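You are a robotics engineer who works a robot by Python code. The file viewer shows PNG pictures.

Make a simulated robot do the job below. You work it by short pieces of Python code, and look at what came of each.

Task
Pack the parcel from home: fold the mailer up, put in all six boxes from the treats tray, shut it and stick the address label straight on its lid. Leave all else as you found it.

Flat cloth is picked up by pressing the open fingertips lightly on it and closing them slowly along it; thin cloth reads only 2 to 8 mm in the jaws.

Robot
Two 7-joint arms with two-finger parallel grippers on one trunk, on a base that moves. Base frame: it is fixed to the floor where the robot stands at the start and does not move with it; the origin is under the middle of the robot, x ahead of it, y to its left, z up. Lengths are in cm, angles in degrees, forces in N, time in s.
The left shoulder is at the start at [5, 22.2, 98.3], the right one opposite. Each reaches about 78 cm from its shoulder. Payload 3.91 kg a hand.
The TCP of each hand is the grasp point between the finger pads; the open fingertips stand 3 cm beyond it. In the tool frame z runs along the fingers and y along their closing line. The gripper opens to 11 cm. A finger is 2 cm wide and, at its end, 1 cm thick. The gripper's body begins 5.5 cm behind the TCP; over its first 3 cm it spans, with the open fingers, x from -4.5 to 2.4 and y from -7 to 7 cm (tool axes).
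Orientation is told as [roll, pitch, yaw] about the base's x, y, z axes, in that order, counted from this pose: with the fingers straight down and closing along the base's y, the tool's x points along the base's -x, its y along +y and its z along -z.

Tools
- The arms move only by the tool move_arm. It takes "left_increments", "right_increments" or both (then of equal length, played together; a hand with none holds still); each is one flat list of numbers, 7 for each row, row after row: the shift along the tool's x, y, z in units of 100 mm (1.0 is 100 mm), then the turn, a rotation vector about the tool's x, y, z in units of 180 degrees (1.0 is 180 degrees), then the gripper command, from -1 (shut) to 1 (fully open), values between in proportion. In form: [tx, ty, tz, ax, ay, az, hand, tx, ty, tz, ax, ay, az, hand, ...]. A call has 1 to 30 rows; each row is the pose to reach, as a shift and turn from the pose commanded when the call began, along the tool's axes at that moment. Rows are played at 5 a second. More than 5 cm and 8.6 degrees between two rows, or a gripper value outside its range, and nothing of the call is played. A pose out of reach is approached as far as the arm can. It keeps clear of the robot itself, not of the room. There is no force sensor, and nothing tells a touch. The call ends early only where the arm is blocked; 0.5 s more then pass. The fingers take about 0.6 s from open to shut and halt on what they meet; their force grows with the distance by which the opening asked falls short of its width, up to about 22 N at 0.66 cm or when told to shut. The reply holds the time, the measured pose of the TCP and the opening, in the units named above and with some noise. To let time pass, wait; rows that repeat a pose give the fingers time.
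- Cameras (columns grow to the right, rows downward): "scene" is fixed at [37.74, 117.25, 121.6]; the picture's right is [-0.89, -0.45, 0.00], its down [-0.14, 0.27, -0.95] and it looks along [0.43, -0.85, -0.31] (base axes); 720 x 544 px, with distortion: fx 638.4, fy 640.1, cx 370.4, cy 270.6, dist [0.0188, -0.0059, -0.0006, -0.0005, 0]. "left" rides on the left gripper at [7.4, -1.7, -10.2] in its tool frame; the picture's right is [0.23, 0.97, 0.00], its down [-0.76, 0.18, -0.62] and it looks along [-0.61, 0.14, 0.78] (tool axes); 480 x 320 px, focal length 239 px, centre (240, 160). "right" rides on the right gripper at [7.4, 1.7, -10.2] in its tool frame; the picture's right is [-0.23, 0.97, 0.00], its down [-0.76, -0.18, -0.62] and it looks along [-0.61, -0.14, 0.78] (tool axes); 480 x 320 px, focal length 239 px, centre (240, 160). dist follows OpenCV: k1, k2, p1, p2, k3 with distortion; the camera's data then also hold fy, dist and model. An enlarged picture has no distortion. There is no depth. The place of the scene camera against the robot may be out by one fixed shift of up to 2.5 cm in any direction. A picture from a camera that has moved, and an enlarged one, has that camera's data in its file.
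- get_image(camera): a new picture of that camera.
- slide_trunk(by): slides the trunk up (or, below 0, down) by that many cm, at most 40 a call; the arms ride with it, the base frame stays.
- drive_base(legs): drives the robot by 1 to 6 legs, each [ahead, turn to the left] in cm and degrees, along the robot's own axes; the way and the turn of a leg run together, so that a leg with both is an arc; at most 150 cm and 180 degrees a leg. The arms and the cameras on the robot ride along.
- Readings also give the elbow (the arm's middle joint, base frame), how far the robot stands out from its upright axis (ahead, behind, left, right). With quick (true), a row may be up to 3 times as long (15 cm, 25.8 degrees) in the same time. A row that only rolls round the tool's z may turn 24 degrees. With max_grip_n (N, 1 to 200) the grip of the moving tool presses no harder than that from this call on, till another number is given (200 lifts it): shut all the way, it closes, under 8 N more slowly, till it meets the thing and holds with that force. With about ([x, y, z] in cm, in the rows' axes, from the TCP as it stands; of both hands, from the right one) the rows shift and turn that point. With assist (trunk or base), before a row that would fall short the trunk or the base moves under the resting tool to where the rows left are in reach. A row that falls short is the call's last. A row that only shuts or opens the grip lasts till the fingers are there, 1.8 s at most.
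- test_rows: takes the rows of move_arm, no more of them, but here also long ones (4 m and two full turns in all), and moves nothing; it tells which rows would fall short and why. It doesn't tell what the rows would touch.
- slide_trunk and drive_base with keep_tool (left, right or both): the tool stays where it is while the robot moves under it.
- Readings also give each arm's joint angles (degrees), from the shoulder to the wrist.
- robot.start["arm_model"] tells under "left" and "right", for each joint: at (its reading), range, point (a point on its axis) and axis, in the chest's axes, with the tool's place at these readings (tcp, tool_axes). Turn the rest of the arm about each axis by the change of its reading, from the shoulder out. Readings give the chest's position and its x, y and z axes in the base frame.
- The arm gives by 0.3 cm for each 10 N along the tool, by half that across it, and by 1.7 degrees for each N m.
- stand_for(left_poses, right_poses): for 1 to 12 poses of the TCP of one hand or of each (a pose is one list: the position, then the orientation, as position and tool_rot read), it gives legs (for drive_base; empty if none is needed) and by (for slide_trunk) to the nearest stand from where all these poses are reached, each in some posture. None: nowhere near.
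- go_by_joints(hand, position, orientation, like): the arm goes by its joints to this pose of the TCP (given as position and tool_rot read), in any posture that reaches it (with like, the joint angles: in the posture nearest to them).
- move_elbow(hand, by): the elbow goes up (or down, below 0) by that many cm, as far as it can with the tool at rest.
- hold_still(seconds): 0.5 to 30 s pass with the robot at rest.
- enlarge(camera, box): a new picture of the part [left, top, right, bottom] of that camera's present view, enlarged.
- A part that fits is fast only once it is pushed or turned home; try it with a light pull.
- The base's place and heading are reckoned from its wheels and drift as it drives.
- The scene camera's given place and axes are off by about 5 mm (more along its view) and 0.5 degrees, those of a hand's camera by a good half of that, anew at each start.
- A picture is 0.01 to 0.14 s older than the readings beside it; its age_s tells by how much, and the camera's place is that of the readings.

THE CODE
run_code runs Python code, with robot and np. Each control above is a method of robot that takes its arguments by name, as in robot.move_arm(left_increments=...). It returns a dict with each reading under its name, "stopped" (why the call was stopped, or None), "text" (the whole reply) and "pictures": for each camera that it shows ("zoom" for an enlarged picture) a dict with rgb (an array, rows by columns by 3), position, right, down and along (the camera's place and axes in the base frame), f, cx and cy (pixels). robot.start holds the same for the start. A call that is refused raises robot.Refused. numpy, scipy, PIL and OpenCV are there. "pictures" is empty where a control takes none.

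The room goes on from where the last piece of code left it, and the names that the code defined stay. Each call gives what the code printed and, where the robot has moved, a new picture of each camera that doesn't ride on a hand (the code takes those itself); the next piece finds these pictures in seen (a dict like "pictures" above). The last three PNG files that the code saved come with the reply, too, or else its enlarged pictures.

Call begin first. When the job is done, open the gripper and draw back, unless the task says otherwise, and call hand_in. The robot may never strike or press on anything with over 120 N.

Request:
begin()

```text
The code runs in /workdir/runs/start0.
clock: 0.0
left_position: [30.16, 15.9, 111.73]
left_tool_rot: [-0.1, 0.0, 0.1]
left_opening: 10.98
left_joint angles: [140.8, 39.0, -88.1, 97.3, -42.9, 115.2, -109.7]
left_elbow: [20.45, 39.2, 116.97]
right_position: [31.57, -13.05, 109.04]
right_tool_rot: [0.1, 0.1, -0.2]
right_opening: 10.99
right_joint angles: [128.6, 35.0, -77.5, 99.5, -49.3, 115.2, -102.1]
right_elbow: [25.12, -37.68, 114.49]
trunk travel left (down, up): [-22.5, 25.7]
robot x, y, heading: [0.17, 0.02, -0.1]
stands out: [36.1, 29.3, 45.6, 44.2]
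chest position: [0.09, 0.11, 98.3]
chest axes: [[1.0, 0.0, 0.0], [0.0, 1.0, 0.0], [0.0, 0.0, 1.0]]
at 0 s; pictures: scene
```

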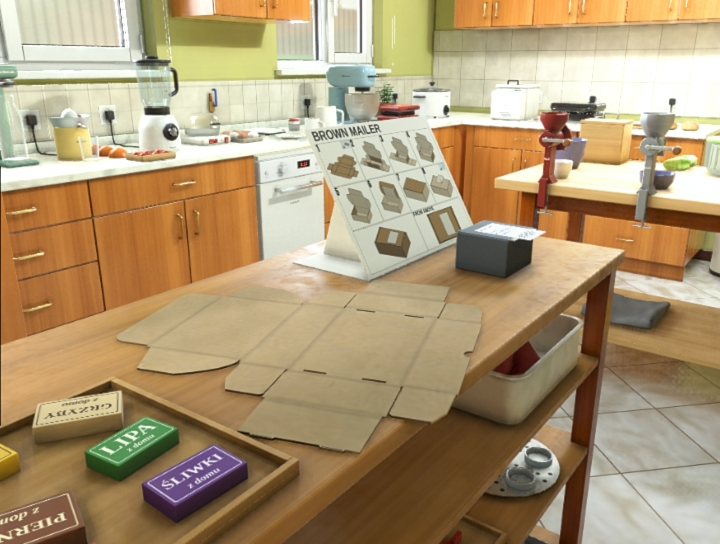

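```python
import numpy as np, cv2
from PIL import Image
print(robot.start.keys())
print(robot.start['text'])
print(robot.start['arm_model'])
r=robot.enlarge(camera='scene',box=[300,110,480,290])
print(r['pictures'].keys())
Image.fromarray(r['pictures']['zoom']['rgb']).save('z.png')
for c in ['left','right']:
    r=robot.get_image(camera=c)
    p=r['pictures'][c]
    Image.fromarray(p['rgb']).save(c+'.png')
    print({k:v for k,v in p.items() if k!='rgb'})
```

```text
dict_keys(['stopped', 'text', 'clock', 'left_position', 'left_tool_rot', 'left_opening', 'left_joint angles', 'left_elbow', 'right_position', 'right_tool_rot', 'right_opening', 'right_joint angles', 'right_elbow', 'trunk travel left (down, up)', 'robot x, y, heading', 'stands out', 'chest position', 'chest axes', 'pictures', 'arm_model'])
clock: 0.0
left_position: [30.16, 15.9, 111.73]
left_tool_rot: [-0.1, 0.0, 0.1]
left_opening: 10.98
left_joint angles: [140.8, 39.0, -88.1, 97.3, -42.9, 115.2, -109.7]
left_elbow: [20.45, 39.2, 116.97]
right_position: [31.57, -13.05, 109.04]
right_tool_rot: [0.1, 0.1, -0.2]
right_opening: 10.99
right_joint angles: [128.6, 35.0, -77.5, 99.5, -49.3, 115.2, -102.1]
right_elbow: [25.12, -37.68, 114.49]
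trunk travel left (down, up): [-22.5, 25.7]
robot x, y, heading: [0.17, 0.02, -0.1]
stands out: [36.1, 29.3, 45.6, 44.2]
chest position: [0.09, 0.11, 98.3]
chest axes: [[1.0, 0.0, 0.0], [0.0, 1.0, 0.0], [0.0, 0.0, 1.0]]
{'left': {'at': [140.83, 38.96, -88.14, 97.33, -42.87, 115.16, -109.69], 'range': [[-66.0, 170.0], [-23.0, 147.0], [-147.0, 147.0], [2.0, 144.0], [-164.0, 164.0], [-115.0, 115.0], [-172.0, 172.0]], 'point': [[5.0, 15.78, 0.0], [5.0, 22.22, 0.0], [9.38, 27.84, 5.38], [20.36, 39.38, 18.96], [24.25, 32.59, 24.21], [30.24, 15.92, 32.57], [30.25, 15.91, 27.07]], 'axis': [[0.0, -1.0, 0.0], [-0.7753, 0.0, 0.6316], [-0.4911, -0.6288, -0.6029], [0.7878, -0.0252, -0.6155], [-0.3061, 0.8511, -0.4266], [0.941, 0.3383, -0.0002], [-0.0004, 0.0015, 1.0]], 'slides': [False, False, False, False, False, False, False], 'tcp': [30.25, 15.89, 13.57], 'tool_axes': [[-1.0, -0.0014, -0.0004], [-0.0014, 1.0, -0.0015], [0.0004, -0.0015, -1.0]]}, 'right': {'at': [128.57, 34.98, -77.51, 99.52, -49.26, 115.16, -102.14], 'range': [[-66.0, 170.0], [-23.0, 147.0], [-147.0, 147.0], [2.0, 144.0], [-164.0, 164.0], [-115.0, 115.0], [-172.0, 172.0]], 'point': [[5.0, -15.78, 0.0], [5.0, -22.22, 0.0], [10.72, -27.34, 4.56], [24.67, -37.69, 16.24], [27.81, -30.41, 21.35], [31.58, -13.1, 29.7], [31.58, -13.09, 24.2]], 'axis': [[0.0, -1.0, 0.0], [0.6234, 0.0, -0.7819], [0.6406, -0.5733, 0.5108], [-0.7056, -0.1772, 0.6861], [0.1927, 0.8837, 0.4265], [-0.9772, 0.2125, 0.0011], [-0.0008, 0.0016, -1.0]], 'slides': [False, False, False, False, False, False, False], 'tcp': [31.57, -13.07, 10.7], 'tool_axes': [[-1.0, 0.0022, 0.0008], [0.0022, 1.0, 0.0016], [-0.0008, 0.0016, -1.0]]}}
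dict_keys(['zoom'])
{'position': array([ 23.02,  14.16, 122.09]), 'right': array([-2.291e-01,  9.734e-01, -8.000e-04]), 'down': array([0.7602, 0.1795, 0.6244]), 'along': array([ 0.6079,  0.1424, -0.7812]), 'f': 239.4, 'cx': 240.0, 'cy': 160.0, 'age_s': 0.027}
{'position': array([ 24.2 , -11.42, 119.35]), 'right': array([0.2305, 0.973 , 0.001 ]), 'down': array([ 0.7622, -0.1812,  0.6215]), 'along': array([ 0.605 , -0.1425, -0.7835]), 'f': 239.4, 'cx': 240.0, 'cy': 160.0, 'age_s': 0.048}
at 0 s; pictures: z.png, left.png, right.png
```

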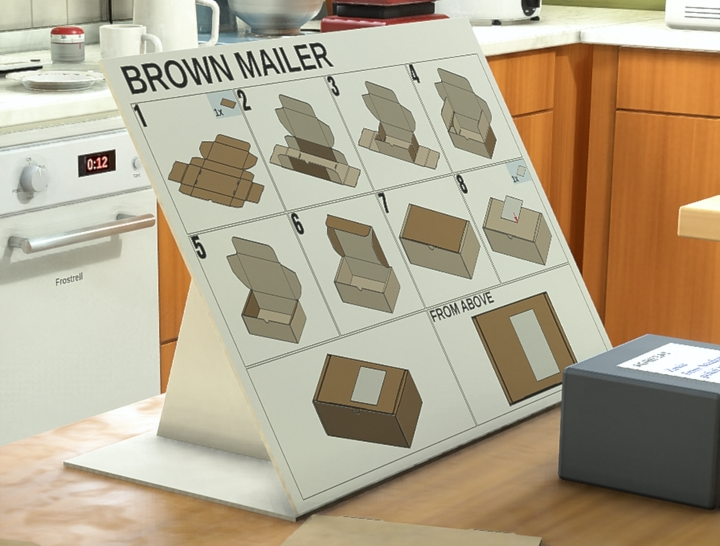

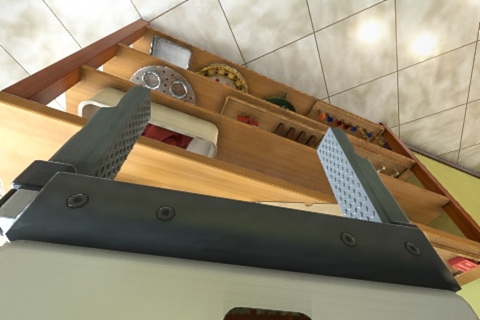

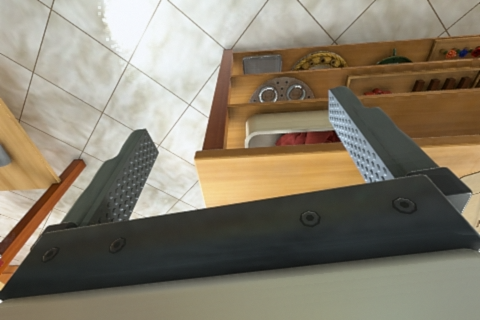

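```python
def zoom(cam,box,name):
    r=robot.enlarge(camera=cam,box=box)
    p=r['pictures']['zoom']
    Image.fromarray(p['rgb']).save(name)
    return p
p=zoom('scene',[325,120,405,180],'z1.png');print({k:v for k,v in p.items() if k!='rgb'},p['rgb'].shape)
p=zoom('scene',[375,120,455,180],'z2.png')
p=zoom('scene',[345,150,445,225],'z3.png')
print({k:v for k,v in robot.start['pictures']['scene'].items() if k!='rgb'})
```

```text
{'position': array([ 37.74, 117.25, 121.6 ]), 'right': array([-0.8912, -0.4537,  0.    ]), 'down': array([-0.1387,  0.2725, -0.9521]), 'along': array([ 0.4319, -0.8485, -0.3058]), 'f': 5748.1, 'cx': 408.7, 'cy': 1355.0, 'age_s': 0.034} (546, 720, 3)
{'position': array([ 37.74, 117.25, 121.6 ]), 'right': array([-0.8912, -0.4537,  0.    ]), 'down': array([-0.1387,  0.2725, -0.9521]), 'along': array([ 0.4319, -0.8485, -0.3058]), 'f': 638.4, 'cx': 370.4, 'cy': 270.6, 'fy': 640.1, 'dist': array([ 0.0188, -0.0059, -0.0006, -0.0005,  0.    ]), 'model': 'radial', 'age_s': 0.034}
at 0 s; pictures: z1.png, z2.png, z3.png
```

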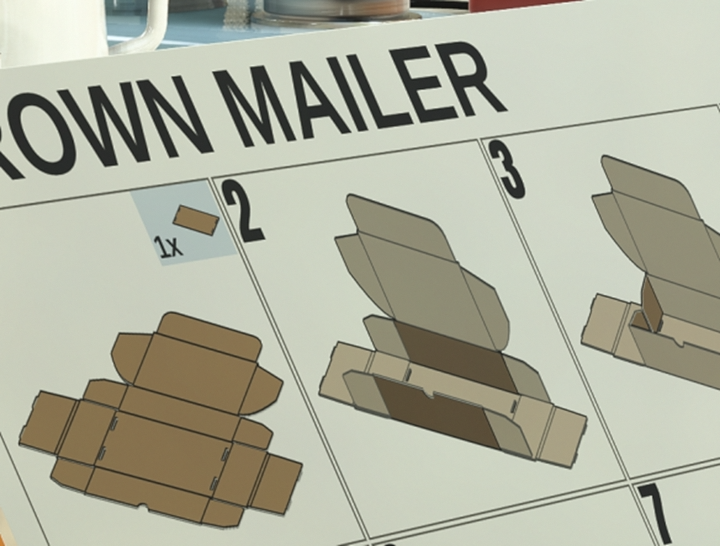

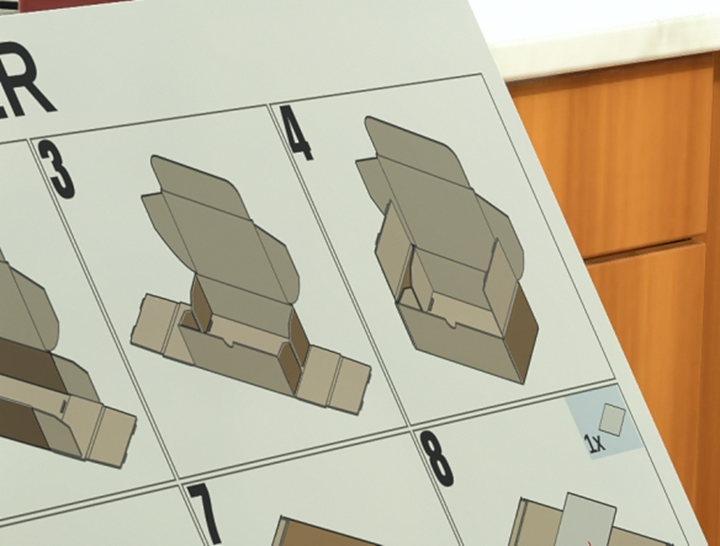

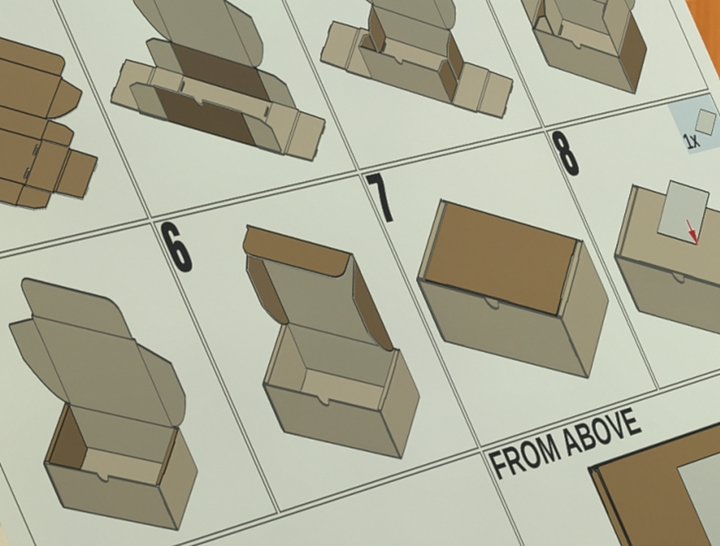

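```python
p=zoom('scene',[100,230,500,470],'z1.png')
p=zoom('scene',[440,200,560,290],'z2.png')
p=zoom('scene',[0,340,320,544],'z3.png')
```

```text
at 0 s; pictures: z1.png, z2.png, z3.png
```

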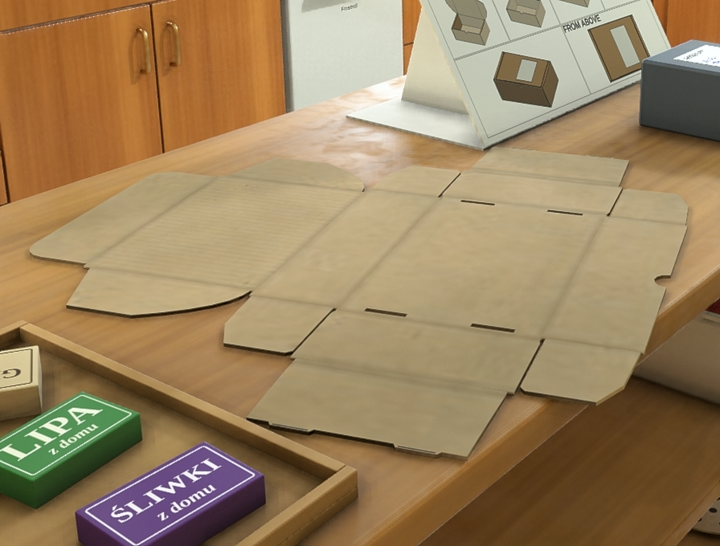

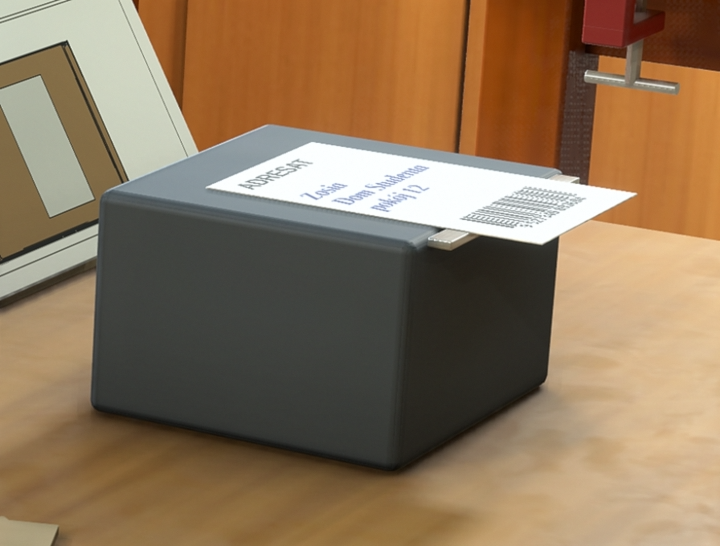

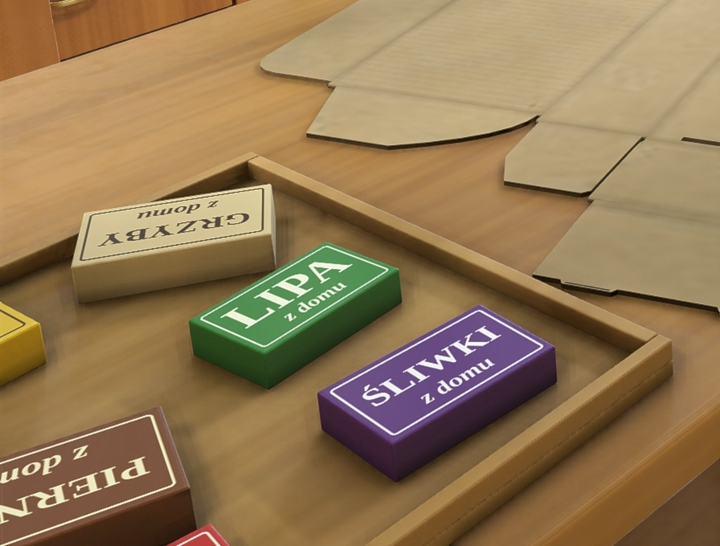

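```python
import numpy as np, cv2, time
from PIL import Image, ImageDraw
from scipy.spatial.transform import Rotation as Rot, Slerp
np.set_printoptions(precision=2,suppress=True,linewidth=160)
R0=np.diag([-1.,1,-1])
def rpy2R(r): return Rot.from_euler('xyz',r,degrees=True).as_matrix()@R0
def R2rpy(R): return Rot.from_matrix(R@R0.T).as_euler('xyz',degrees=True)
def ray(p,u,v):
    fx=p['f'];fy=p.get('fy',fx)
    if 'dist' in p and p['dist'] is not None:
        K=np.array([[fx,0,p['cx']],[0,fy,p['cy']],[0,0,1]])
        x,y=cv2.undistortPoints(np.array([[[u,v]]],float),K,np.array(p['dist'],float))[0,0]
    else:
        x=(u-p['cx'])/fx;y=(v-p['cy'])/fy
    d=np.array(p['along'])+x*np.array(p['right'])+y*np.array(p['down'])
    return np.array(p['position'],float),d/np.linalg.norm(d)
def hit(p,u,v,z,ax=2):
    o,d=ray(p,u,v); return o+d*(z-o[ax])/d[ax]
def proj(p,P):
    P=np.atleast_2d(P).astype(float)-np.array(p['position'])
    c=np.stack([P@p['right'],P@p['down'],P@p['along']],1)
    fx=p['f'];fy=p.get('fy',fx)
    K=np.array([[fx,0,p['cx']],[0,fy,p['cy']],[0,0,1]])
    dist=np.array(p['dist'],float) if 'dist' in p else np.zeros(5)
    return cv2.projectPoints(c,np.zeros(3),np.zeros(3),K,dist)[0][:,0]
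def tri(*obs):
    A=np.zeros((3,3));b=np.zeros(3);rs=[]
    for p,u,v in obs:
        o,d=ray(p,u,v);M=np.eye(3)-np.outer(d,d);A+=M;b+=M@o;rs.append((o,M))
    X=np.linalg.solve(A,b)
    return X,[round(float(np.linalg.norm(M@(X-o))),2) for o,M in rs]
def img(c,name=None):
    p=robot.get_image(camera=c)['pictures'][c]
    if name: Image.fromarray(p['rgb']).save(name)
    return p
S=robot.start['pictures']['scene']
pr=img('right');pl=img('left')
print(tri((S,624,250),(pr,195,158)))
print(tri((S,624,250),(pr,195,152)))
for z in [80,85,90]:
    print(z,[hit(S,*q,z) for q in [(624,250),(300,500),(302,371),(401,386),(437,318),(347,308),(118,337),(470,353)]])
```

```text
(array([ 49.28, -26.08,  83.59]), [0.07, 0.07])
(array([ 48.82, -25.88,  83.3 ]), [0.49, 0.49])
80 [array([ 50.3 , -39.44,  80.  ]), array([68.65, 72.12, 80.  ]), array([83.96, 48.03, 80.  ]), array([69.47, 45.7 , 80.  ]), array([74.07, 20.45, 80.  ]), array([90.28, 23.34, 80.  ]), array([116.82,  51.25,  80.  ]), array([64.45, 31.38, 80.  ])]
85 [array([ 48.79, -20.61,  85.  ]), array([64.94, 77.55, 85.  ]), array([78.4 , 56.35, 85.  ]), array([65.66, 54.3 , 85.  ]), array([69.71, 32.08, 85.  ]), array([83.96, 34.62, 85.  ]), array([107.32,  59.18,  85.  ]), array([61.24, 41.7 , 85.  ])]
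90 [array([47.28, -1.78, 90.  ]), array([61.22, 82.97, 90.  ]), array([72.85, 64.67, 90.  ]), array([61.85, 62.9 , 90.  ]), array([65.34, 43.72, 90.  ]), array([77.65, 45.91, 90.  ]), array([97.81, 67.11, 90.  ]), array([58.03, 52.02, 90.  ])]
at 0 s; pictures: none, as the robot has not moved
```

```python
def ortho(p,z,x0,x1,y0,y1,s=10,name=None,T=None,grid=5):
    # image up=+x, left=+y ; T: optional func mapping local pts to base
    xs=np.arange(x1,x0,-1/s);ys=np.arange(y1,y0,-1/s)
    X,Y=np.meshgrid(xs,ys,indexing='ij')
    P=np.stack([X.ravel(),Y.ravel(),np.full(X.size,float(z))],1)
    if T is not None:P=T(P)
    Q=P-np.array(p['position']);dz=Q@p['along']
    x=Q@p['right']/dz;y=Q@p['down']/dz
    if 'dist' in p:
        k1,k2,p1,p2,k3=p['dist'];r2=x*x+y*y;f=1+k1*r2+k2*r2**2
        x,y=x*f+2*p1*x*y+p2*(r2+2*x*x),y*f+p1*(r2+2*y*y)+2*p2*x*y
    u=x*p['f']+p['cx'];v=y*p.get('fy',p['f'])+p['cy']
    u[dz<=0]=-1
    im=cv2.remap(np.ascontiguousarray(p['rgb']),u.reshape(X.shape).astype(np.float32),v.reshape(X.shape).astype(np.float32),cv2.INTER_CUBIC)
    if grid:
        for gx in np.arange(np.ceil(x0/grid)*grid,x1,grid):
            r=int(round((x1-gx)*s));cv2.putText(im,'%g'%gx,(0,r-1),0,0.35,(255,255,0),1)
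            for gy in np.arange(np.ceil(y0/grid)*grid,y1,grid):
                c=int(round((y1-gy)*s));cv2.drawMarker(im,(c,r),(0,0,255),cv2.MARKER_CROSS,5,1)
        for gy in np.arange(np.ceil(y0/grid)*grid,y1,grid):
            c=int(round((y1-gy)*s));cv2.putText(im,'%g'%gy,(c-6,10),0,0.35,(255,255,0),1)
    if name:Image.fromarray(im).save(name)
    return im
ortho(S,83.5,40,130,-35,100,s=8,name='o.png',grid=10);
```

```text
at 0 s; pictures: o.png
```

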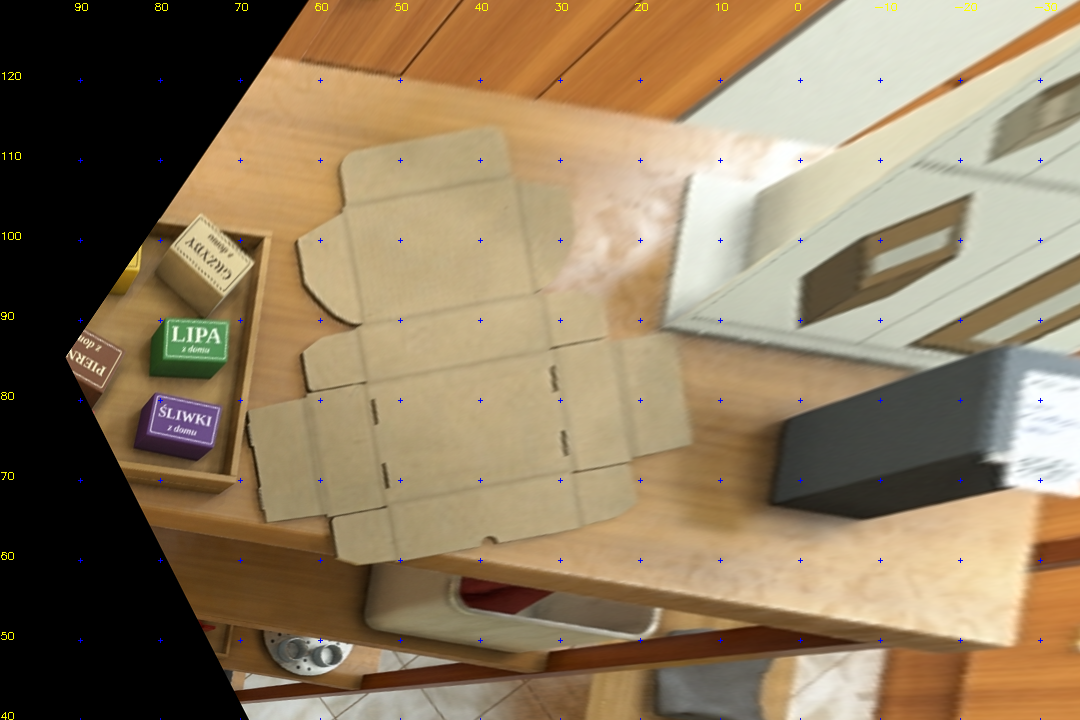

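```python
ST={}
CMD={}
def upd(r):
    for k,v in r.items():
        if k not in('pictures','text'):ST[k]=v
    return r
upd(robot.start)
def meas(h): return np.array(ST[h+'_position'],float),rpy2R(ST[h+'_tool_rot'])
def sync(*hs):
    for h in hs or ('left','right'):
        p,R=meas(h);g=CMD[h][2] if h in CMD else 11.
        CMD[h]=[p,R,g]
sync()
def show():
    for h in('left','right'):
        print(h,'pos',ST[h+'_position'],'rot',ST[h+'_tool_rot'],'open',ST[h+'_opening'],'err',meas(h)[0]-CMD[h][0],'J',ST[h+'_joint angles'],'elb',ST[h+'_elbow'])
    print('t',ST['clock'],'base',ST['robot x, y, heading'],'chest',ST['chest position'],'out',ST['stands out'],'stopped',ST.get('stopped'))
def asR(o):
    o=np.array(o,float)
    return o if o.shape==(3,3) else rpy2R(o)
def norm_wp(h,wps):
    p,R,g=CMD[h];out=[]
    for w in wps:
        w=list(w)+[None]*(3-len(w))
        if w[0] is not None:p=np.array(w[0],float)
        if w[1] is not None:R=asR(w[1])
        if w[2] is not None:g=float(w[2])
        out.append((p,R,g))
    return out
def plan(W,step,rstep):
    n=max(len(w) for w in W.values())
    for h in W: W[h]=W[h]+[W[h][-1]]*(n-len(W[h]))
    prev={h:tuple(CMD[h]) for h in W};rows={h:[] for h in W}
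    for i in range(n):
        k=1
        for h in W:
            p0,Ra,g0=prev[h];p1,Rb,g1=W[h][i]
            k=max(k,int(np.ceil(np.linalg.norm(p1-p0)/step-1e-6)),int(np.ceil(np.degrees(Rot.from_matrix(Ra.T@Rb).magnitude())/rstep-1e-6)))
        for h in W:
            p0,Ra,g0=prev[h];p1,Rb,g1=W[h][i];rv=Rot.from_matrix(Ra.T@Rb).as_rotvec()
            for j in range(1,k+1):
                t=j/k;rows[h].append((p0+(p1-p0)*t,Ra@Rot.from_rotvec(rv*t).as_matrix(),g0+(g1-g0)*t))
            prev[h]=W[h][i]
    return rows
def enc(h,rows):
    p0,Ra,_=CMD[h];o=[]
    for p,R,g in rows:
        o+=list(Ra.T@(p-p0)/10)+list(Rot.from_matrix(Ra.T@R).as_rotvec()/np.pi)+[float(np.clip(g/5.5-1,-1,1))]
    return [float(x) for x in o]
class Stop(Exception):pass
def mv(L=None,R=None,step=3.5,rstep=8,tol=1.5,**kw):
    W={}
    if L is not None:W['left']=norm_wp('left',L)
    if R is not None:W['right']=norm_wp('right',R)
    rows=plan(W,step,rstep);n=len(next(iter(rows.values())))
    for i in range(0,n,30):
        a={h+'_increments':enc(h,rows[h][i:i+30]) for h in rows}
        r=upd(robot.move_arm(**a,**kw))
        for h in rows:CMD[h]=list(rows[h][i:i+30][-1])
        bad=r['stopped'] or any(np.linalg.norm(meas(h)[0]-CMD[h][0])>tol for h in rows)
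        if bad:
            print('!!',r['text'])
            if r['stopped']:sync(*rows.keys())
            raise Stop(str(r['stopped']))
    return r
def test(L=None,R=None):
    W={}
    if L is not None:W['left']=norm_wp('left',L)
    if R is not None:W['right']=norm_wp('right',R)
    a={h+'_increments':enc(h,W[h]) for h in W}
    return robot.test_rows(**a)['text']
print(test(L=[([28,25,112],[0,0,70])]))
r=mv(L=[([28,25,112],[0,0,70])]);print(r['text']);show()
pl=img('left','left.png')
```

```text
every row is in reach
clock: 2.3
left_position: [28.15, 25.11, 112.07]
left_tool_rot: [0.0, 0.2, 70.2]
left_opening: 10.98
left_joint angles: [164.4, 50.9, -116.0, 101.1, -38.8, 115.1, -58.5]
left_elbow: [11.23, 44.24, 117.22]
right_position: [31.57, -13.07, 109.04]
right_tool_rot: [0.1, 0.2, -0.2]
right_opening: 10.99
right_joint angles: [128.6, 34.9, -77.5, 99.4, -49.2, 115.3, -102.2]
right_elbow: [25.12, -37.68, 114.49]
left joints allow a turn about the tool's z of: [110.0, -230.0]
trunk travel left (down, up): [-22.5, 25.7]
robot x, y, heading: [0.17, 0.02, -0.1]
stands out: [36.1, 29.3, 51.3, 44.2]
chest position: [0.06, 0.08, 98.18]
chest axes: [[1.0, 0.0, 0.0001], [0.0, 1.0, 0.0001], [-0.0001, -0.0001, 1.0]]
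left pos [28.15, 25.11, 112.07] rot [0.0, 0.2, 70.2] open 10.98 err [0.15 0.11 0.07] J [164.4, 50.9, -116.0, 101.1, -38.8, 115.1, -58.5] elb [11.23, 44.24, 117.22]
right pos [31.57, -13.07, 109.04] rot [0.1, 0.2, -0.2] open 10.99 err [ 0.   -0.02  0.  ] J [128.6, 34.9, -77.5, 99.4, -49.2, 115.3, -102.2] elb [25.12, -37.68, 114.49]
t 2.3 base [0.17, 0.02, -0.1] chest [0.06, 0.08, 98.18] out [36.1, 29.3, 51.3, 44.2] stopped None
at 2 s; pictures: scene, left.png
```

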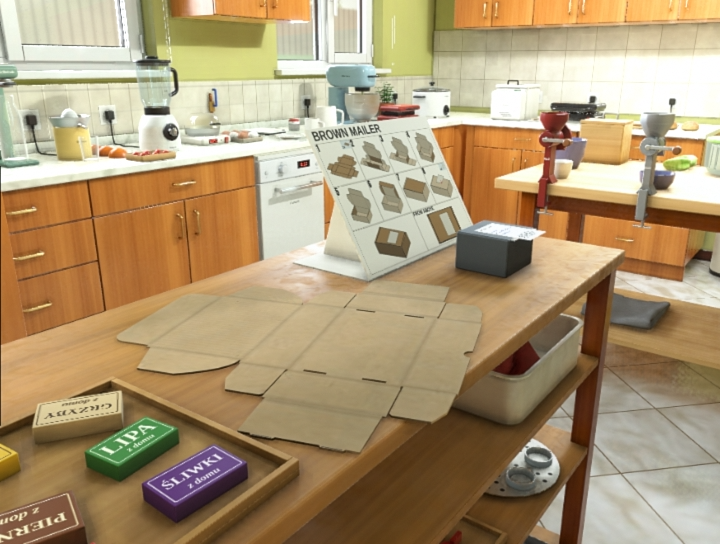

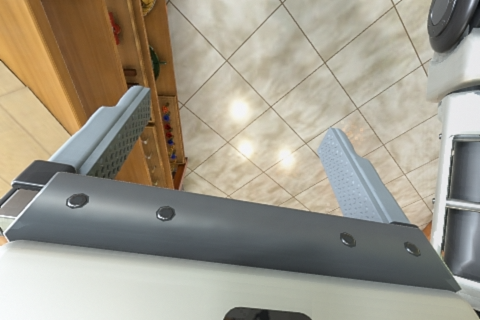

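```python
mv(L=[([30,16,112],[0,0,0])])
r=upd(robot.drive_base(legs=[[0,69.5],[54,0],[0,-79]]));print(r['text']);sync()
pl=img('left','left.png');pr=img('right','right.png')
```

```text
clock: 14.5
left_position: [52.53, 60.5, 112.21]
left_tool_rot: [-0.2, -0.2, -13.4]
left_opening: 10.98
left_joint angles: [148.5, 38.5, -97.7, 96.9, -39.5, 111.8, -114.6]
left_elbow: [46.34, 86.07, 118.96]
right_position: [47.23, 31.98, 108.96]
right_tool_rot: [0.1, 0.1, -13.5]
right_opening: 10.99
right_joint angles: [128.6, 35.0, -77.4, 99.5, -49.2, 115.3, -102.1]
right_elbow: [34.93, 9.66, 114.48]
trunk travel left (down, up): [-22.4, 25.8]
robot x, y, heading: [20.0, 52.02, -13.4]
stands out: [36.0, 29.3, 45.7, 44.2]
chest position: [19.57, 51.82, 98.23]
chest axes: [[0.9734, -0.2293, 0.0], [0.2293, 0.9734, -0.0001], [0.0, 0.0001, 1.0]]
at 15 s; pictures: scene, left.png, right.png
```

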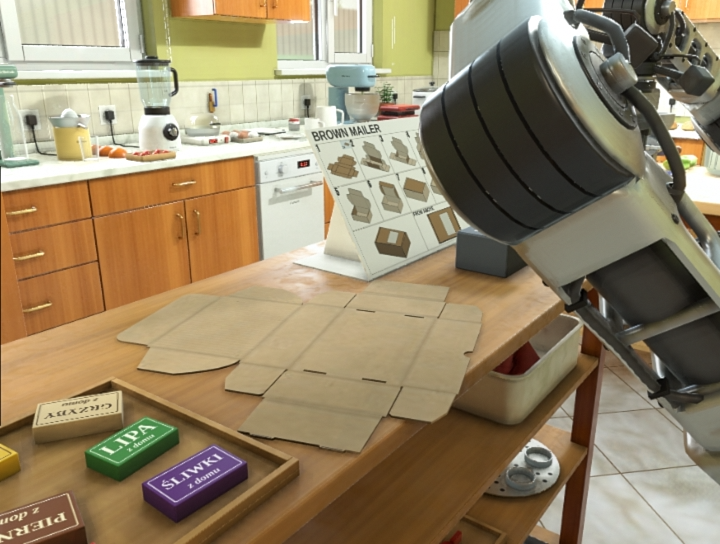

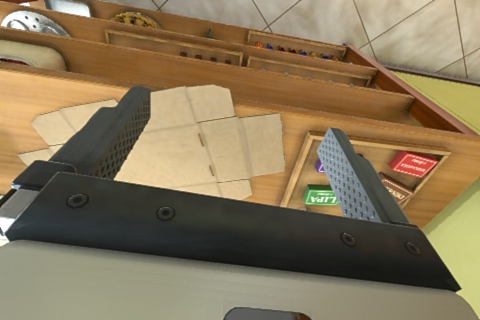

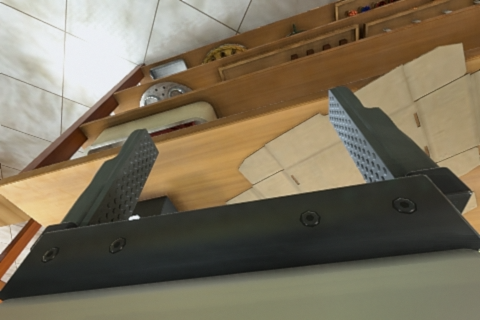

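```python
print(test(L=[([62,60,116],[0,-20,-13])],R=[([58,32,116],[0,-20,-13])]))
mv(L=[([62,60,116],[0,-20,-13])],R=[([58,32,116],[0,-20,-13])]);show()
pl=img('left','left.png');pr=img('right')
a=ortho(pl,83.7,50,120,5,105,s=9,name='ol.png',grid=10);b=ortho(pr,83.7,50,120,-15,85,s=9,name='or.png',grid=10)
```

```text
every row is in reach
left pos [62.01, 59.89, 115.74] rot [0.3, -19.8, -13.2] open 10.98 err [ 0.01 -0.11 -0.26] J [147.1, 36.1, -98.0, 86.6, -60.7, 106.0, -127.4] elb [46.68, 84.8, 119.47]
right pos [58.06, 32.01, 116.25] rot [-0.2, -19.9, -12.9] open 10.99 err [0.06 0.01 0.25] J [141.8, 23.1, -93.7, 75.8, -63.3, 105.5, -125.0] elb [33.97, 15.52, 120.41]
t 15.8 base [20.0, 52.02, -13.4] chest [19.56, 51.81, 98.23] out [44.3, 29.3, 44.8, 38.5] stopped None
at 16 s; pictures: scene, left.png, ol.png, or.png
```

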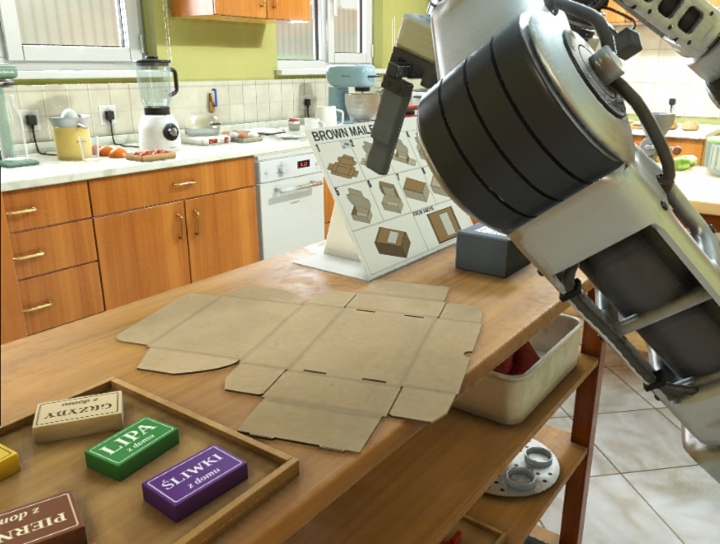

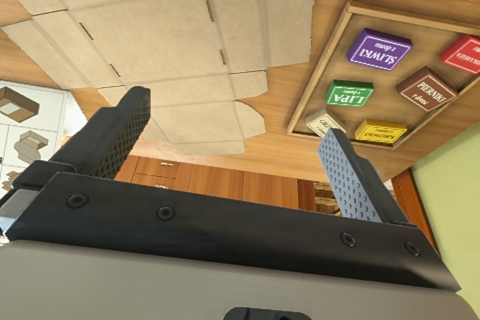

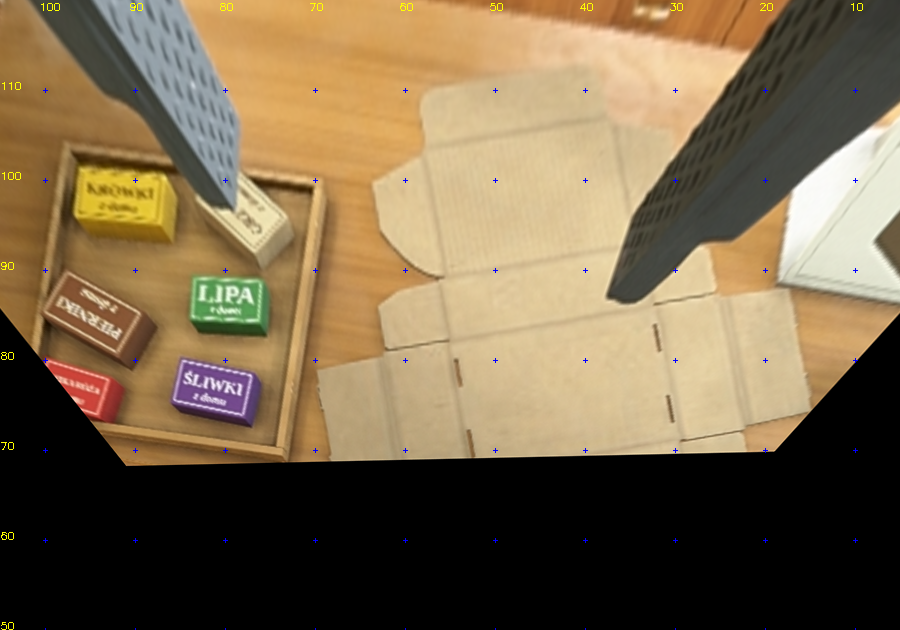

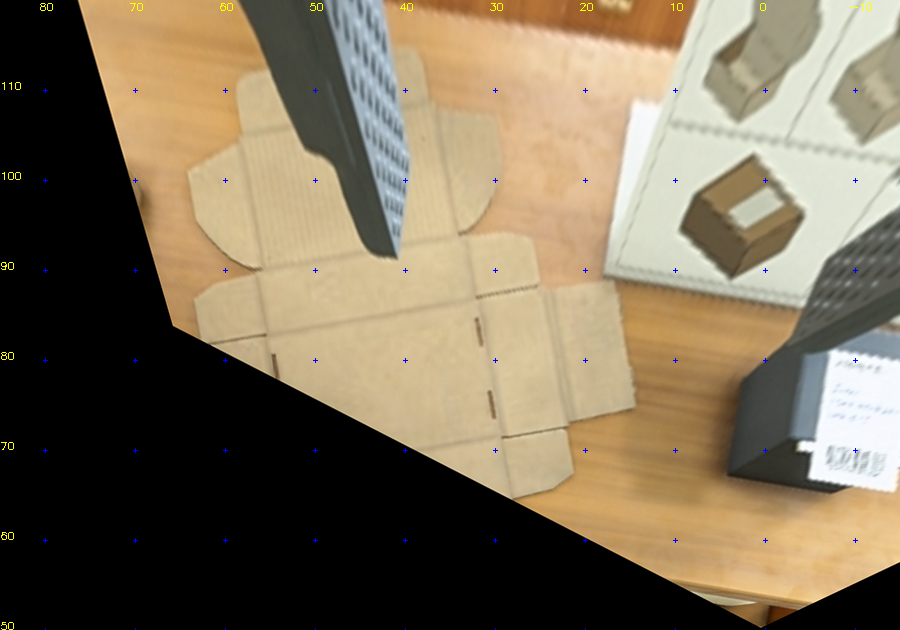

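```python
def rb(x,y,z):
    X,Y,h=ST['robot x, y, heading'];c,s=np.cos(np.radians(h)),np.sin(np.radians(h))
    return [X+c*x-s*y,Y+s*x+c*y,z]
print(test(L=[(rb(20,30,100),[0,0,-13])],R=[(rb(20,-30,100),[0,0,-13])]))
mv(L=[(rb(20,30,100),[0,0,-13])],R=[(rb(20,-30,100),[0,0,-13])]);show()
```

```text
left hand would fall short: row 1 (row 1: joint 1, 6 at its end (1 is at the shoulder); short by 1.4 cm and 1.0 degrees; another posture of the arm reaches the last pose; with assist the robot looks for a place from which the rows are in reach)
right hand would fall short: row 1 (row 1: joint 1, 6 at its end (1 is at the shoulder); short by 0.8 cm and 0.0 degrees; another posture of the arm reaches the last pose; with assist the robot looks for a place from which the rows are in reach)
left pos [46.86, 75.72, 100.34] rot [0.0, -0.5, -13.3] open 10.98 err [ 0.45 -0.85  0.34] J [168.4, 78.3, -117.2, 132.0, -43.9, 115.3, -119.1] elb [38.69, 99.88, 105.42]
right pos [33.11, 18.52, 100.1] rot [0.2, -0.4, -12.8] open 10.99 err [0.61 0.32 0.1 ] J [168.7, 79.0, -117.4, 132.8, -43.5, 115.3, -119.2] elb [15.22, 0.62, 105.45]
t 18.4 base [20.0, 52.02, -13.4] chest [19.58, 51.81, 98.19] out [29.3, 29.3, 57.6, 57.6] stopped None
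at 18 s; pictures: scene
```

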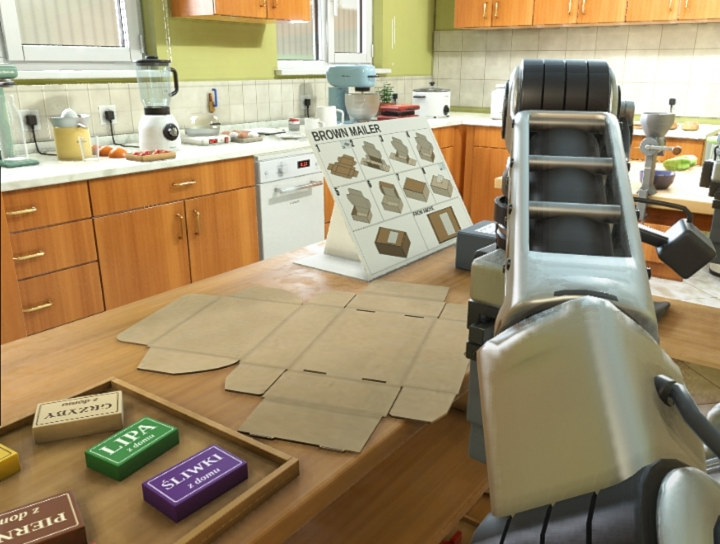

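```python
sync()
mv(L=[(rb(35,22,104),[0,0,-13])],R=[(rb(35,-22,104),[0,0,-13])])
r=upd(robot.slide_trunk(by=12));sync()
r=upd(robot.drive_base(legs=[[0,4],[6,0]]));sync();show()
pl=img('left');pr=img('right')
a=ortho(pl,84,45,115,5,105,s=9,name='ol.png',grid=10);b=ortho(pr,84,45,115,-15,85,s=9,name='or.png',grid=10)
```

```text
left pos [64.3, 67.4, 115.87] rot [0.2, -0.2, -8.7] open 10.98 err [0. 0. 0.] J [148.2, 48.4, -115.1, 104.0, -50.0, 101.9, -128.1] elb [49.34, 91.06, 127.67]
right pos [57.14, 23.51, 115.91] rot [-0.2, 0.1, -8.9] open 10.99 err [0. 0. 0.] J [148.0, 47.5, -114.6, 103.8, -49.3, 101.8, -128.3] elb [35.3, 5.66, 127.93]
t 23.7 base [25.24, 50.9, -9.3] chest [25.66, 50.81, 110.16] out [40.3, 29.3, 50.4, 50.0] stopped None
at 24 s; pictures: scene, ol.png, or.png
```

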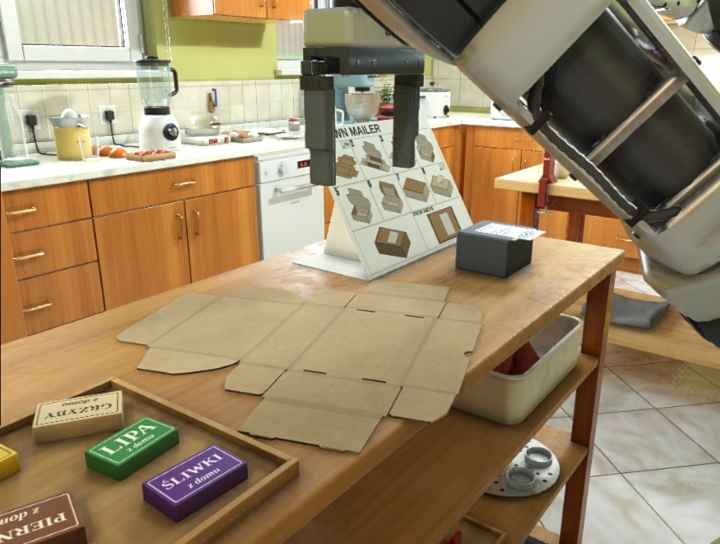

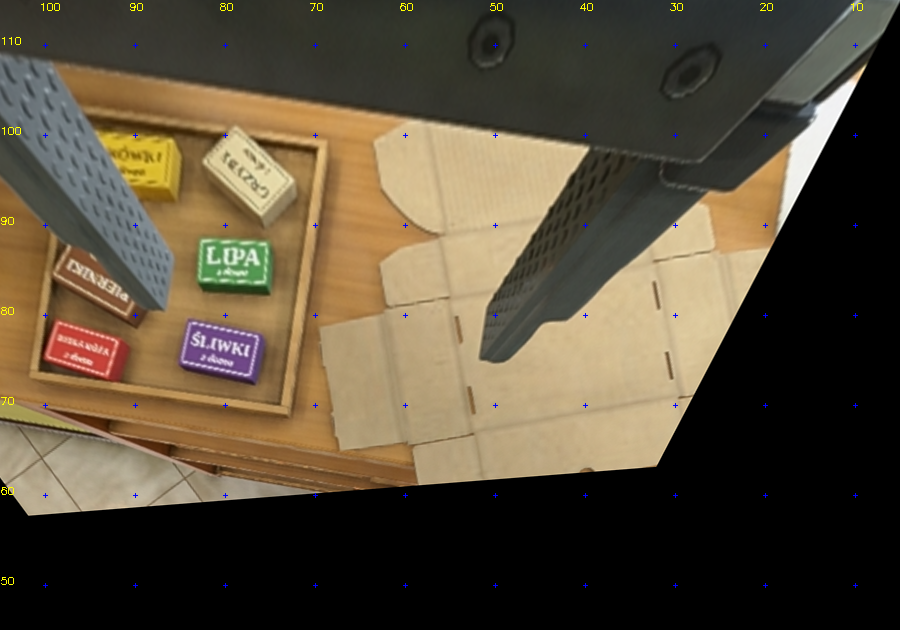

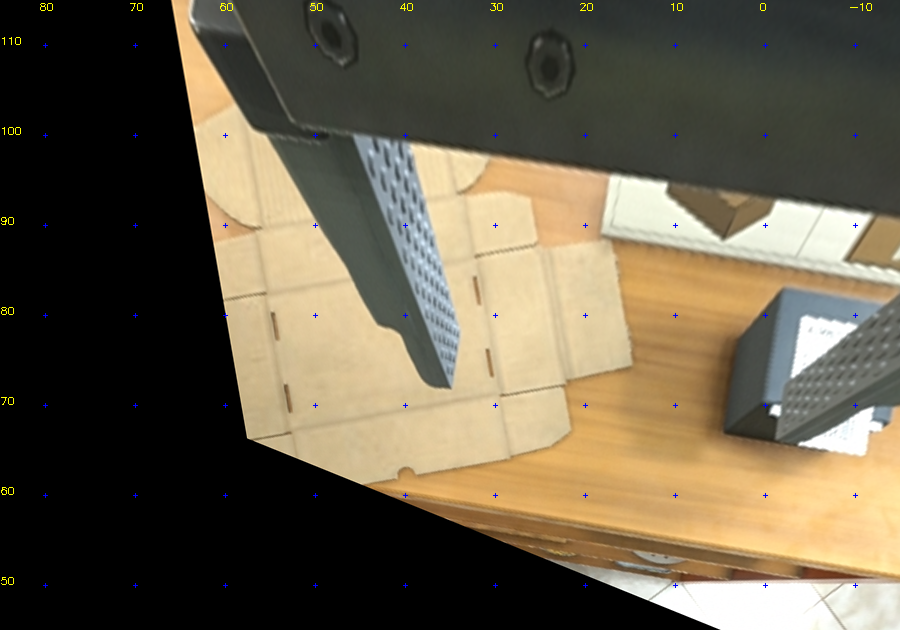

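```python
WO=np.array([60.4,43.8,83.8]);WR=Rot.from_euler('z',-9.3,degrees=True).as_matrix()
def toW(p):return WR.T@(np.array(p,float)-WO)
def toB(p):return WR@np.array(p,float)+WO
def meas(h): return toW(ST[h+'_position']),WR.T@rpy2R(ST[h+'_tool_rot'])
def picW(p):
    q=dict(p);q['position']=toW(p['position'])
    for k in('right','down','along'):q[k]=WR.T@np.array(p[k])
    return q
def img(c,name=None):
    p=picW(robot.get_image(camera=c)['pictures'][c])
    if name: Image.fromarray(p['rgb']).save(name)
    return p
def zoom(cam,box,name=None):
    p=picW(robot.enlarge(camera=cam,box=box)['pictures']['zoom'])
    if name:Image.fromarray(p['rgb']).save(name)
    return p
def show():
    for h in('left','right'):
        p,R=meas(h)
        print(h,'pos',p,'rot',R2rpy(R),'open',ST[h+'_opening'],'err',p-CMD[h][0],'J',ST[h+'_joint angles'],'elb',toW(ST[h+'_elbow']))
    print('t',ST['clock'],'chest',toW(ST['chest position']),'stopped',ST.get('stopped'))
sync()
mv(L=[([8,16,20],[0,0,0],0)],R=[([8,-16,20],[0,0,0],0)]);show()
pl=img('left');pr=img('right')
zl=zoom('left',[60,0,420,240],'zl.png');print(zl['rgb'].shape)
a=ortho(pl,0.3,-8,40,-10,40,s=18,name='ol.png',grid=5);b=ortho(pr,.3,-8,40,-40,10,s=18,name='or.png',grid=5)
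```

```text
left pos [ 8.25 16.05 20.04] rot [0.3 0.2 0.1] open 0.0 err [0.25 0.05 0.04] J [129.7, 32.8, -118.9, 97.9, -58.2, 82.1, -125.5] elb [-10.08  38.22  42.13]
right pos [  7.64 -15.95  20.02] rot [-0.1  0.  -0.2] open 0.0 err [-0.36  0.05  0.02] J [130.1, 37.8, -119.0, 100.4, -60.1, 83.3, -127.1] elb [-11.16 -37.59  41.18]
t 25.2 chest [-35.45   1.39  26.28] stopped None
(320, 480, 3)
at 25 s; pictures: scene, zl.png, ol.png, or.png
```

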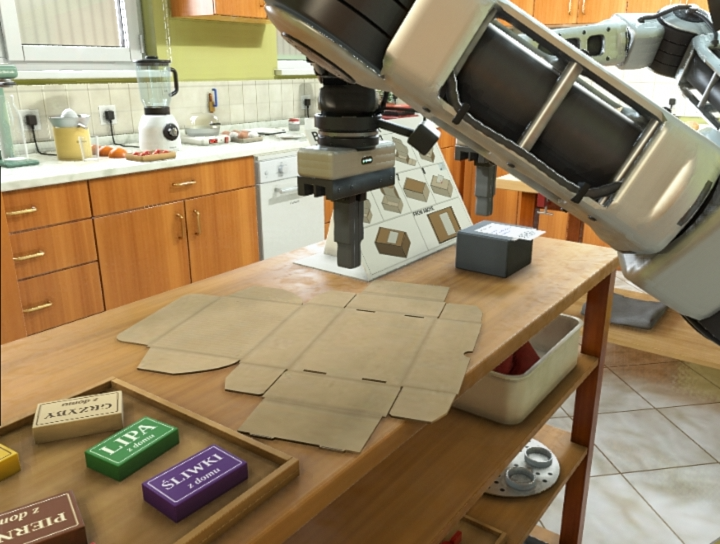

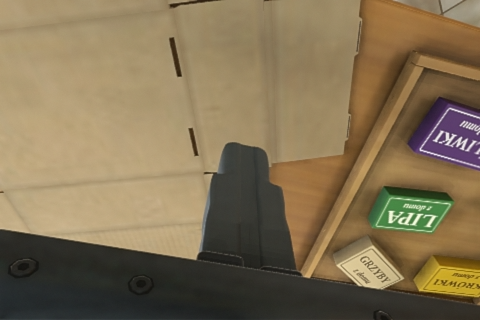

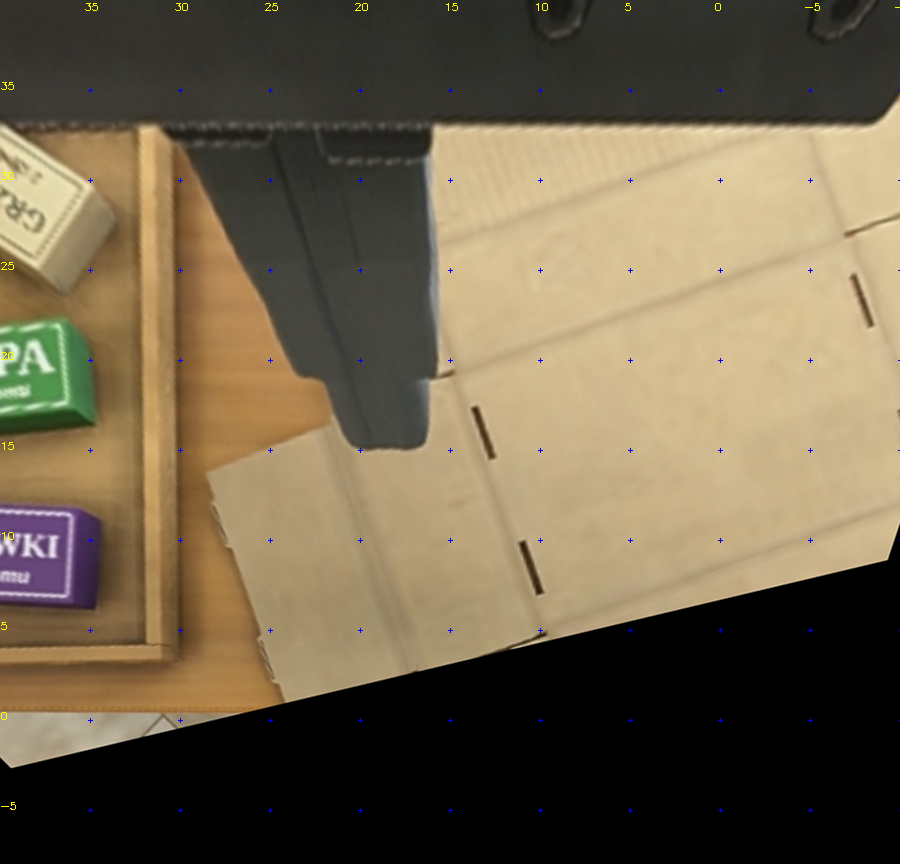

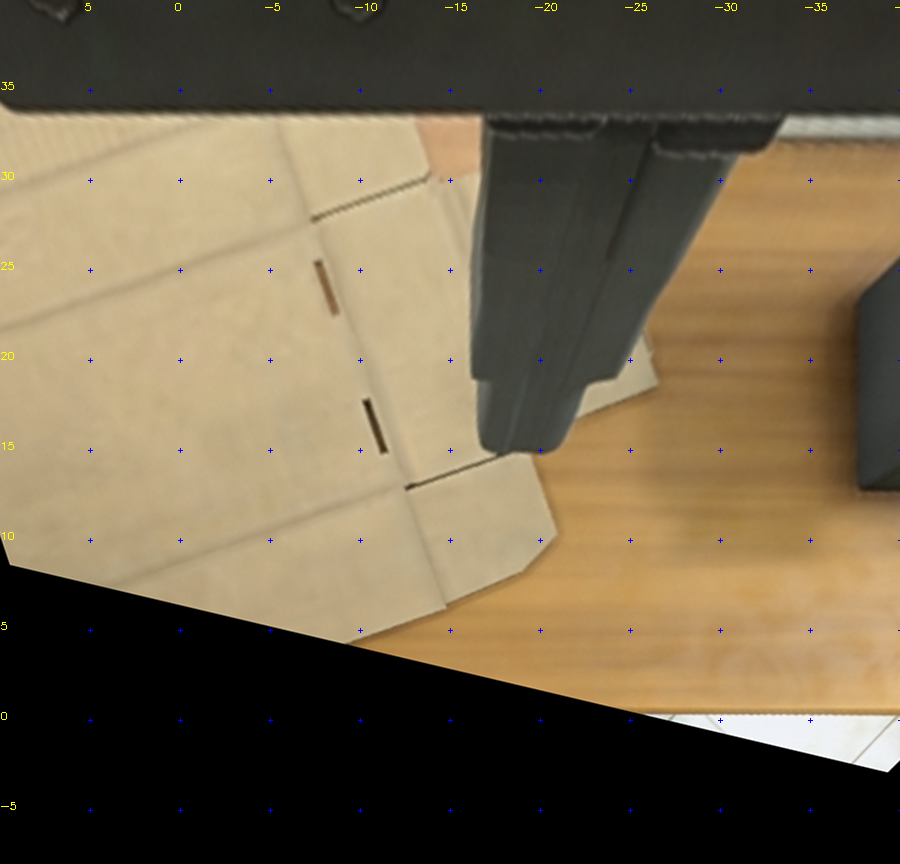

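```python
zoom('scene',[250,60,490,280],'z1.png')
mv(R=[([6,-27,12],),([6,-27,5],)])
def probe(h,p0,d,n,stepc=0.2,thr=0.22,verbose=True):
    k='L' if h=='left' else 'R';d=np.array(d,float);d/=np.linalg.norm(d)
    mv(**{k:[(p0,)]});upd(robot.hold_still(seconds=0.5))
    e0=(meas(h)[0]-CMD[h][0])@d;out=[]
    for i in range(1,n+1):
        mv(**{k:[(np.array(p0)+d*stepc*i,)]})
        e=(meas(h)[0]-CMD[h][0])@d-e0;out.append((round(float(meas(h)[0]@d),2),round(float(e),2)))
        if e<-thr:break
    if verbose:print(out)
    return meas(h)[0]
print(probe('right',[6,-27,4.2],[0,0,-1],12));show()
zoom('scene',[400,230,560,350],'z2.png')
mv(R=[([6,-27,8],)])
```

```text
[(-4.03, -0.16), (-3.83, -0.16), (-3.69, -0.22), (-3.42, -0.15), (-3.31, -0.24)]
[  6.04 -26.94   3.31]
left pos [ 8.16 16.01 20.11] rot [0.2 0.  0.2] open 0.0 err [0.16 0.01 0.11] J [130.0, 32.9, -118.8, 97.9, -58.1, 82.3, -125.5] elb [-9.99 38.51 42.1 ]
right pos [  6.04 -26.94   3.31] rot [-0.1 -0.1 -0.2] open 0.0 err [0.04 0.06 0.11] J [111.6, 58.6, -124.7, 109.4, -84.6, 71.4, -133.3] elb [-14.48 -45.37  31.35]
t 30.4 chest [-35.44   1.36  26.09] stopped None
at 31 s; pictures: scene, z1.png, z2.png
```

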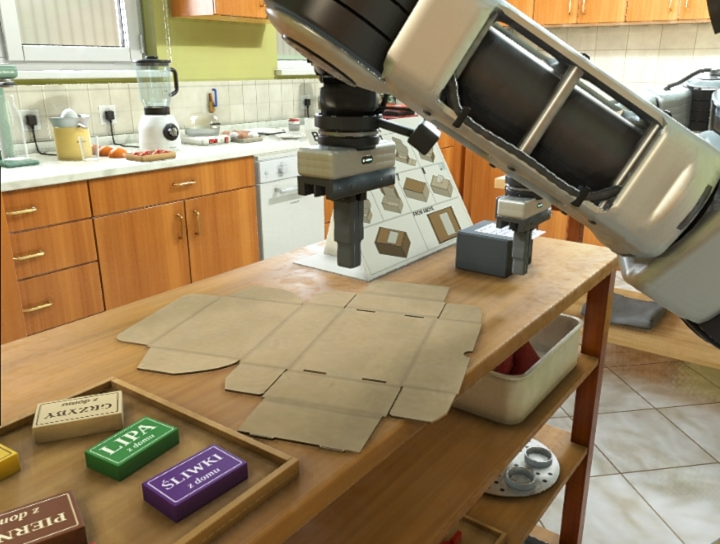

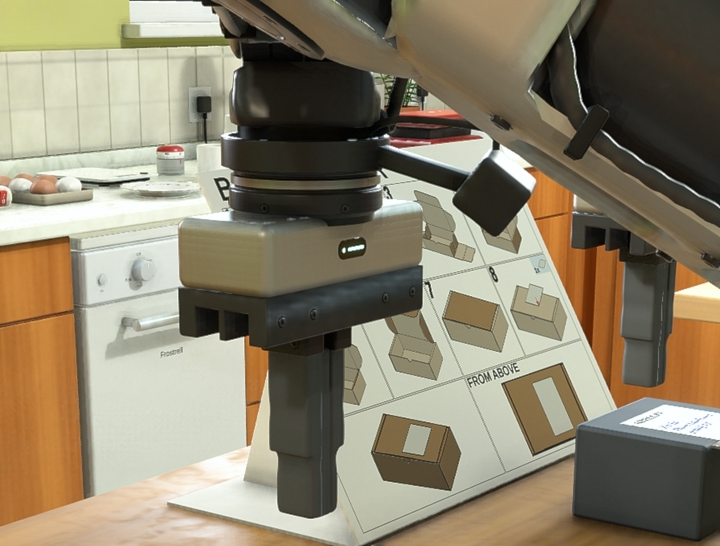

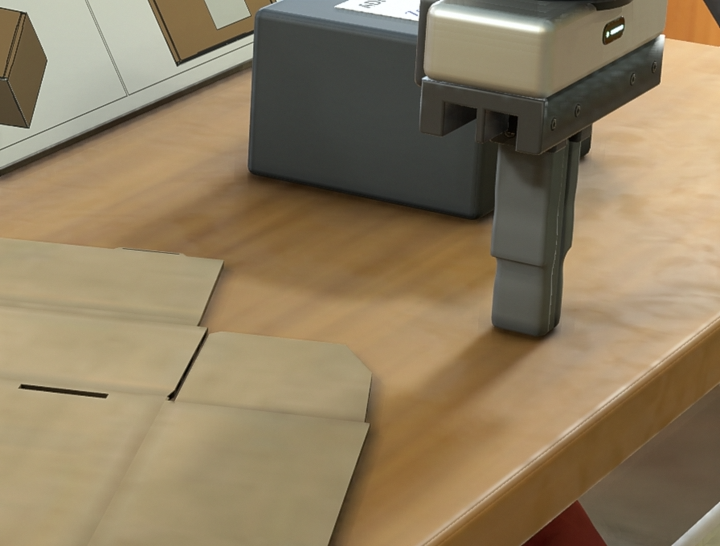

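```python
def avg(h,n=3):
    P=[]
    for i in range(n):
        upd(robot.hold_still(seconds=0.5));P.append(meas(h)[0])
    return np.mean(P,0)
mv(R=[([6,-27,4],)])
for z in [3.8,3.4,3.2,3.0,2.8,2.6,2.4,2.2]:
    mv(R=[([6,-27,z],)]);a=avg('right',2);print(z,a,ST['chest position'])
    if a[2]-z>0.4:break
zoom('scene',[400,230,560,350],'z2.png')
mv(R=[([6,-27,8],)])
```

```text
3.8 [  5.86 -26.95   4.08] [25.58, 50.86, 110.46]
3.4 [  5.82 -26.97   3.51] [25.58, 50.86, 110.46]
3.2 [  5.88 -27.14   3.36] [25.58, 50.86, 110.46]
3.0 [  5.92 -26.81   3.16] [25.57, 50.87, 110.46]
2.8 [  5.92 -26.82   3.16] [25.53, 50.9, 110.47]
2.6 [  5.92 -26.81   3.16] [25.57, 50.92, 110.42]
at 42 s; pictures: scene, z2.png
```

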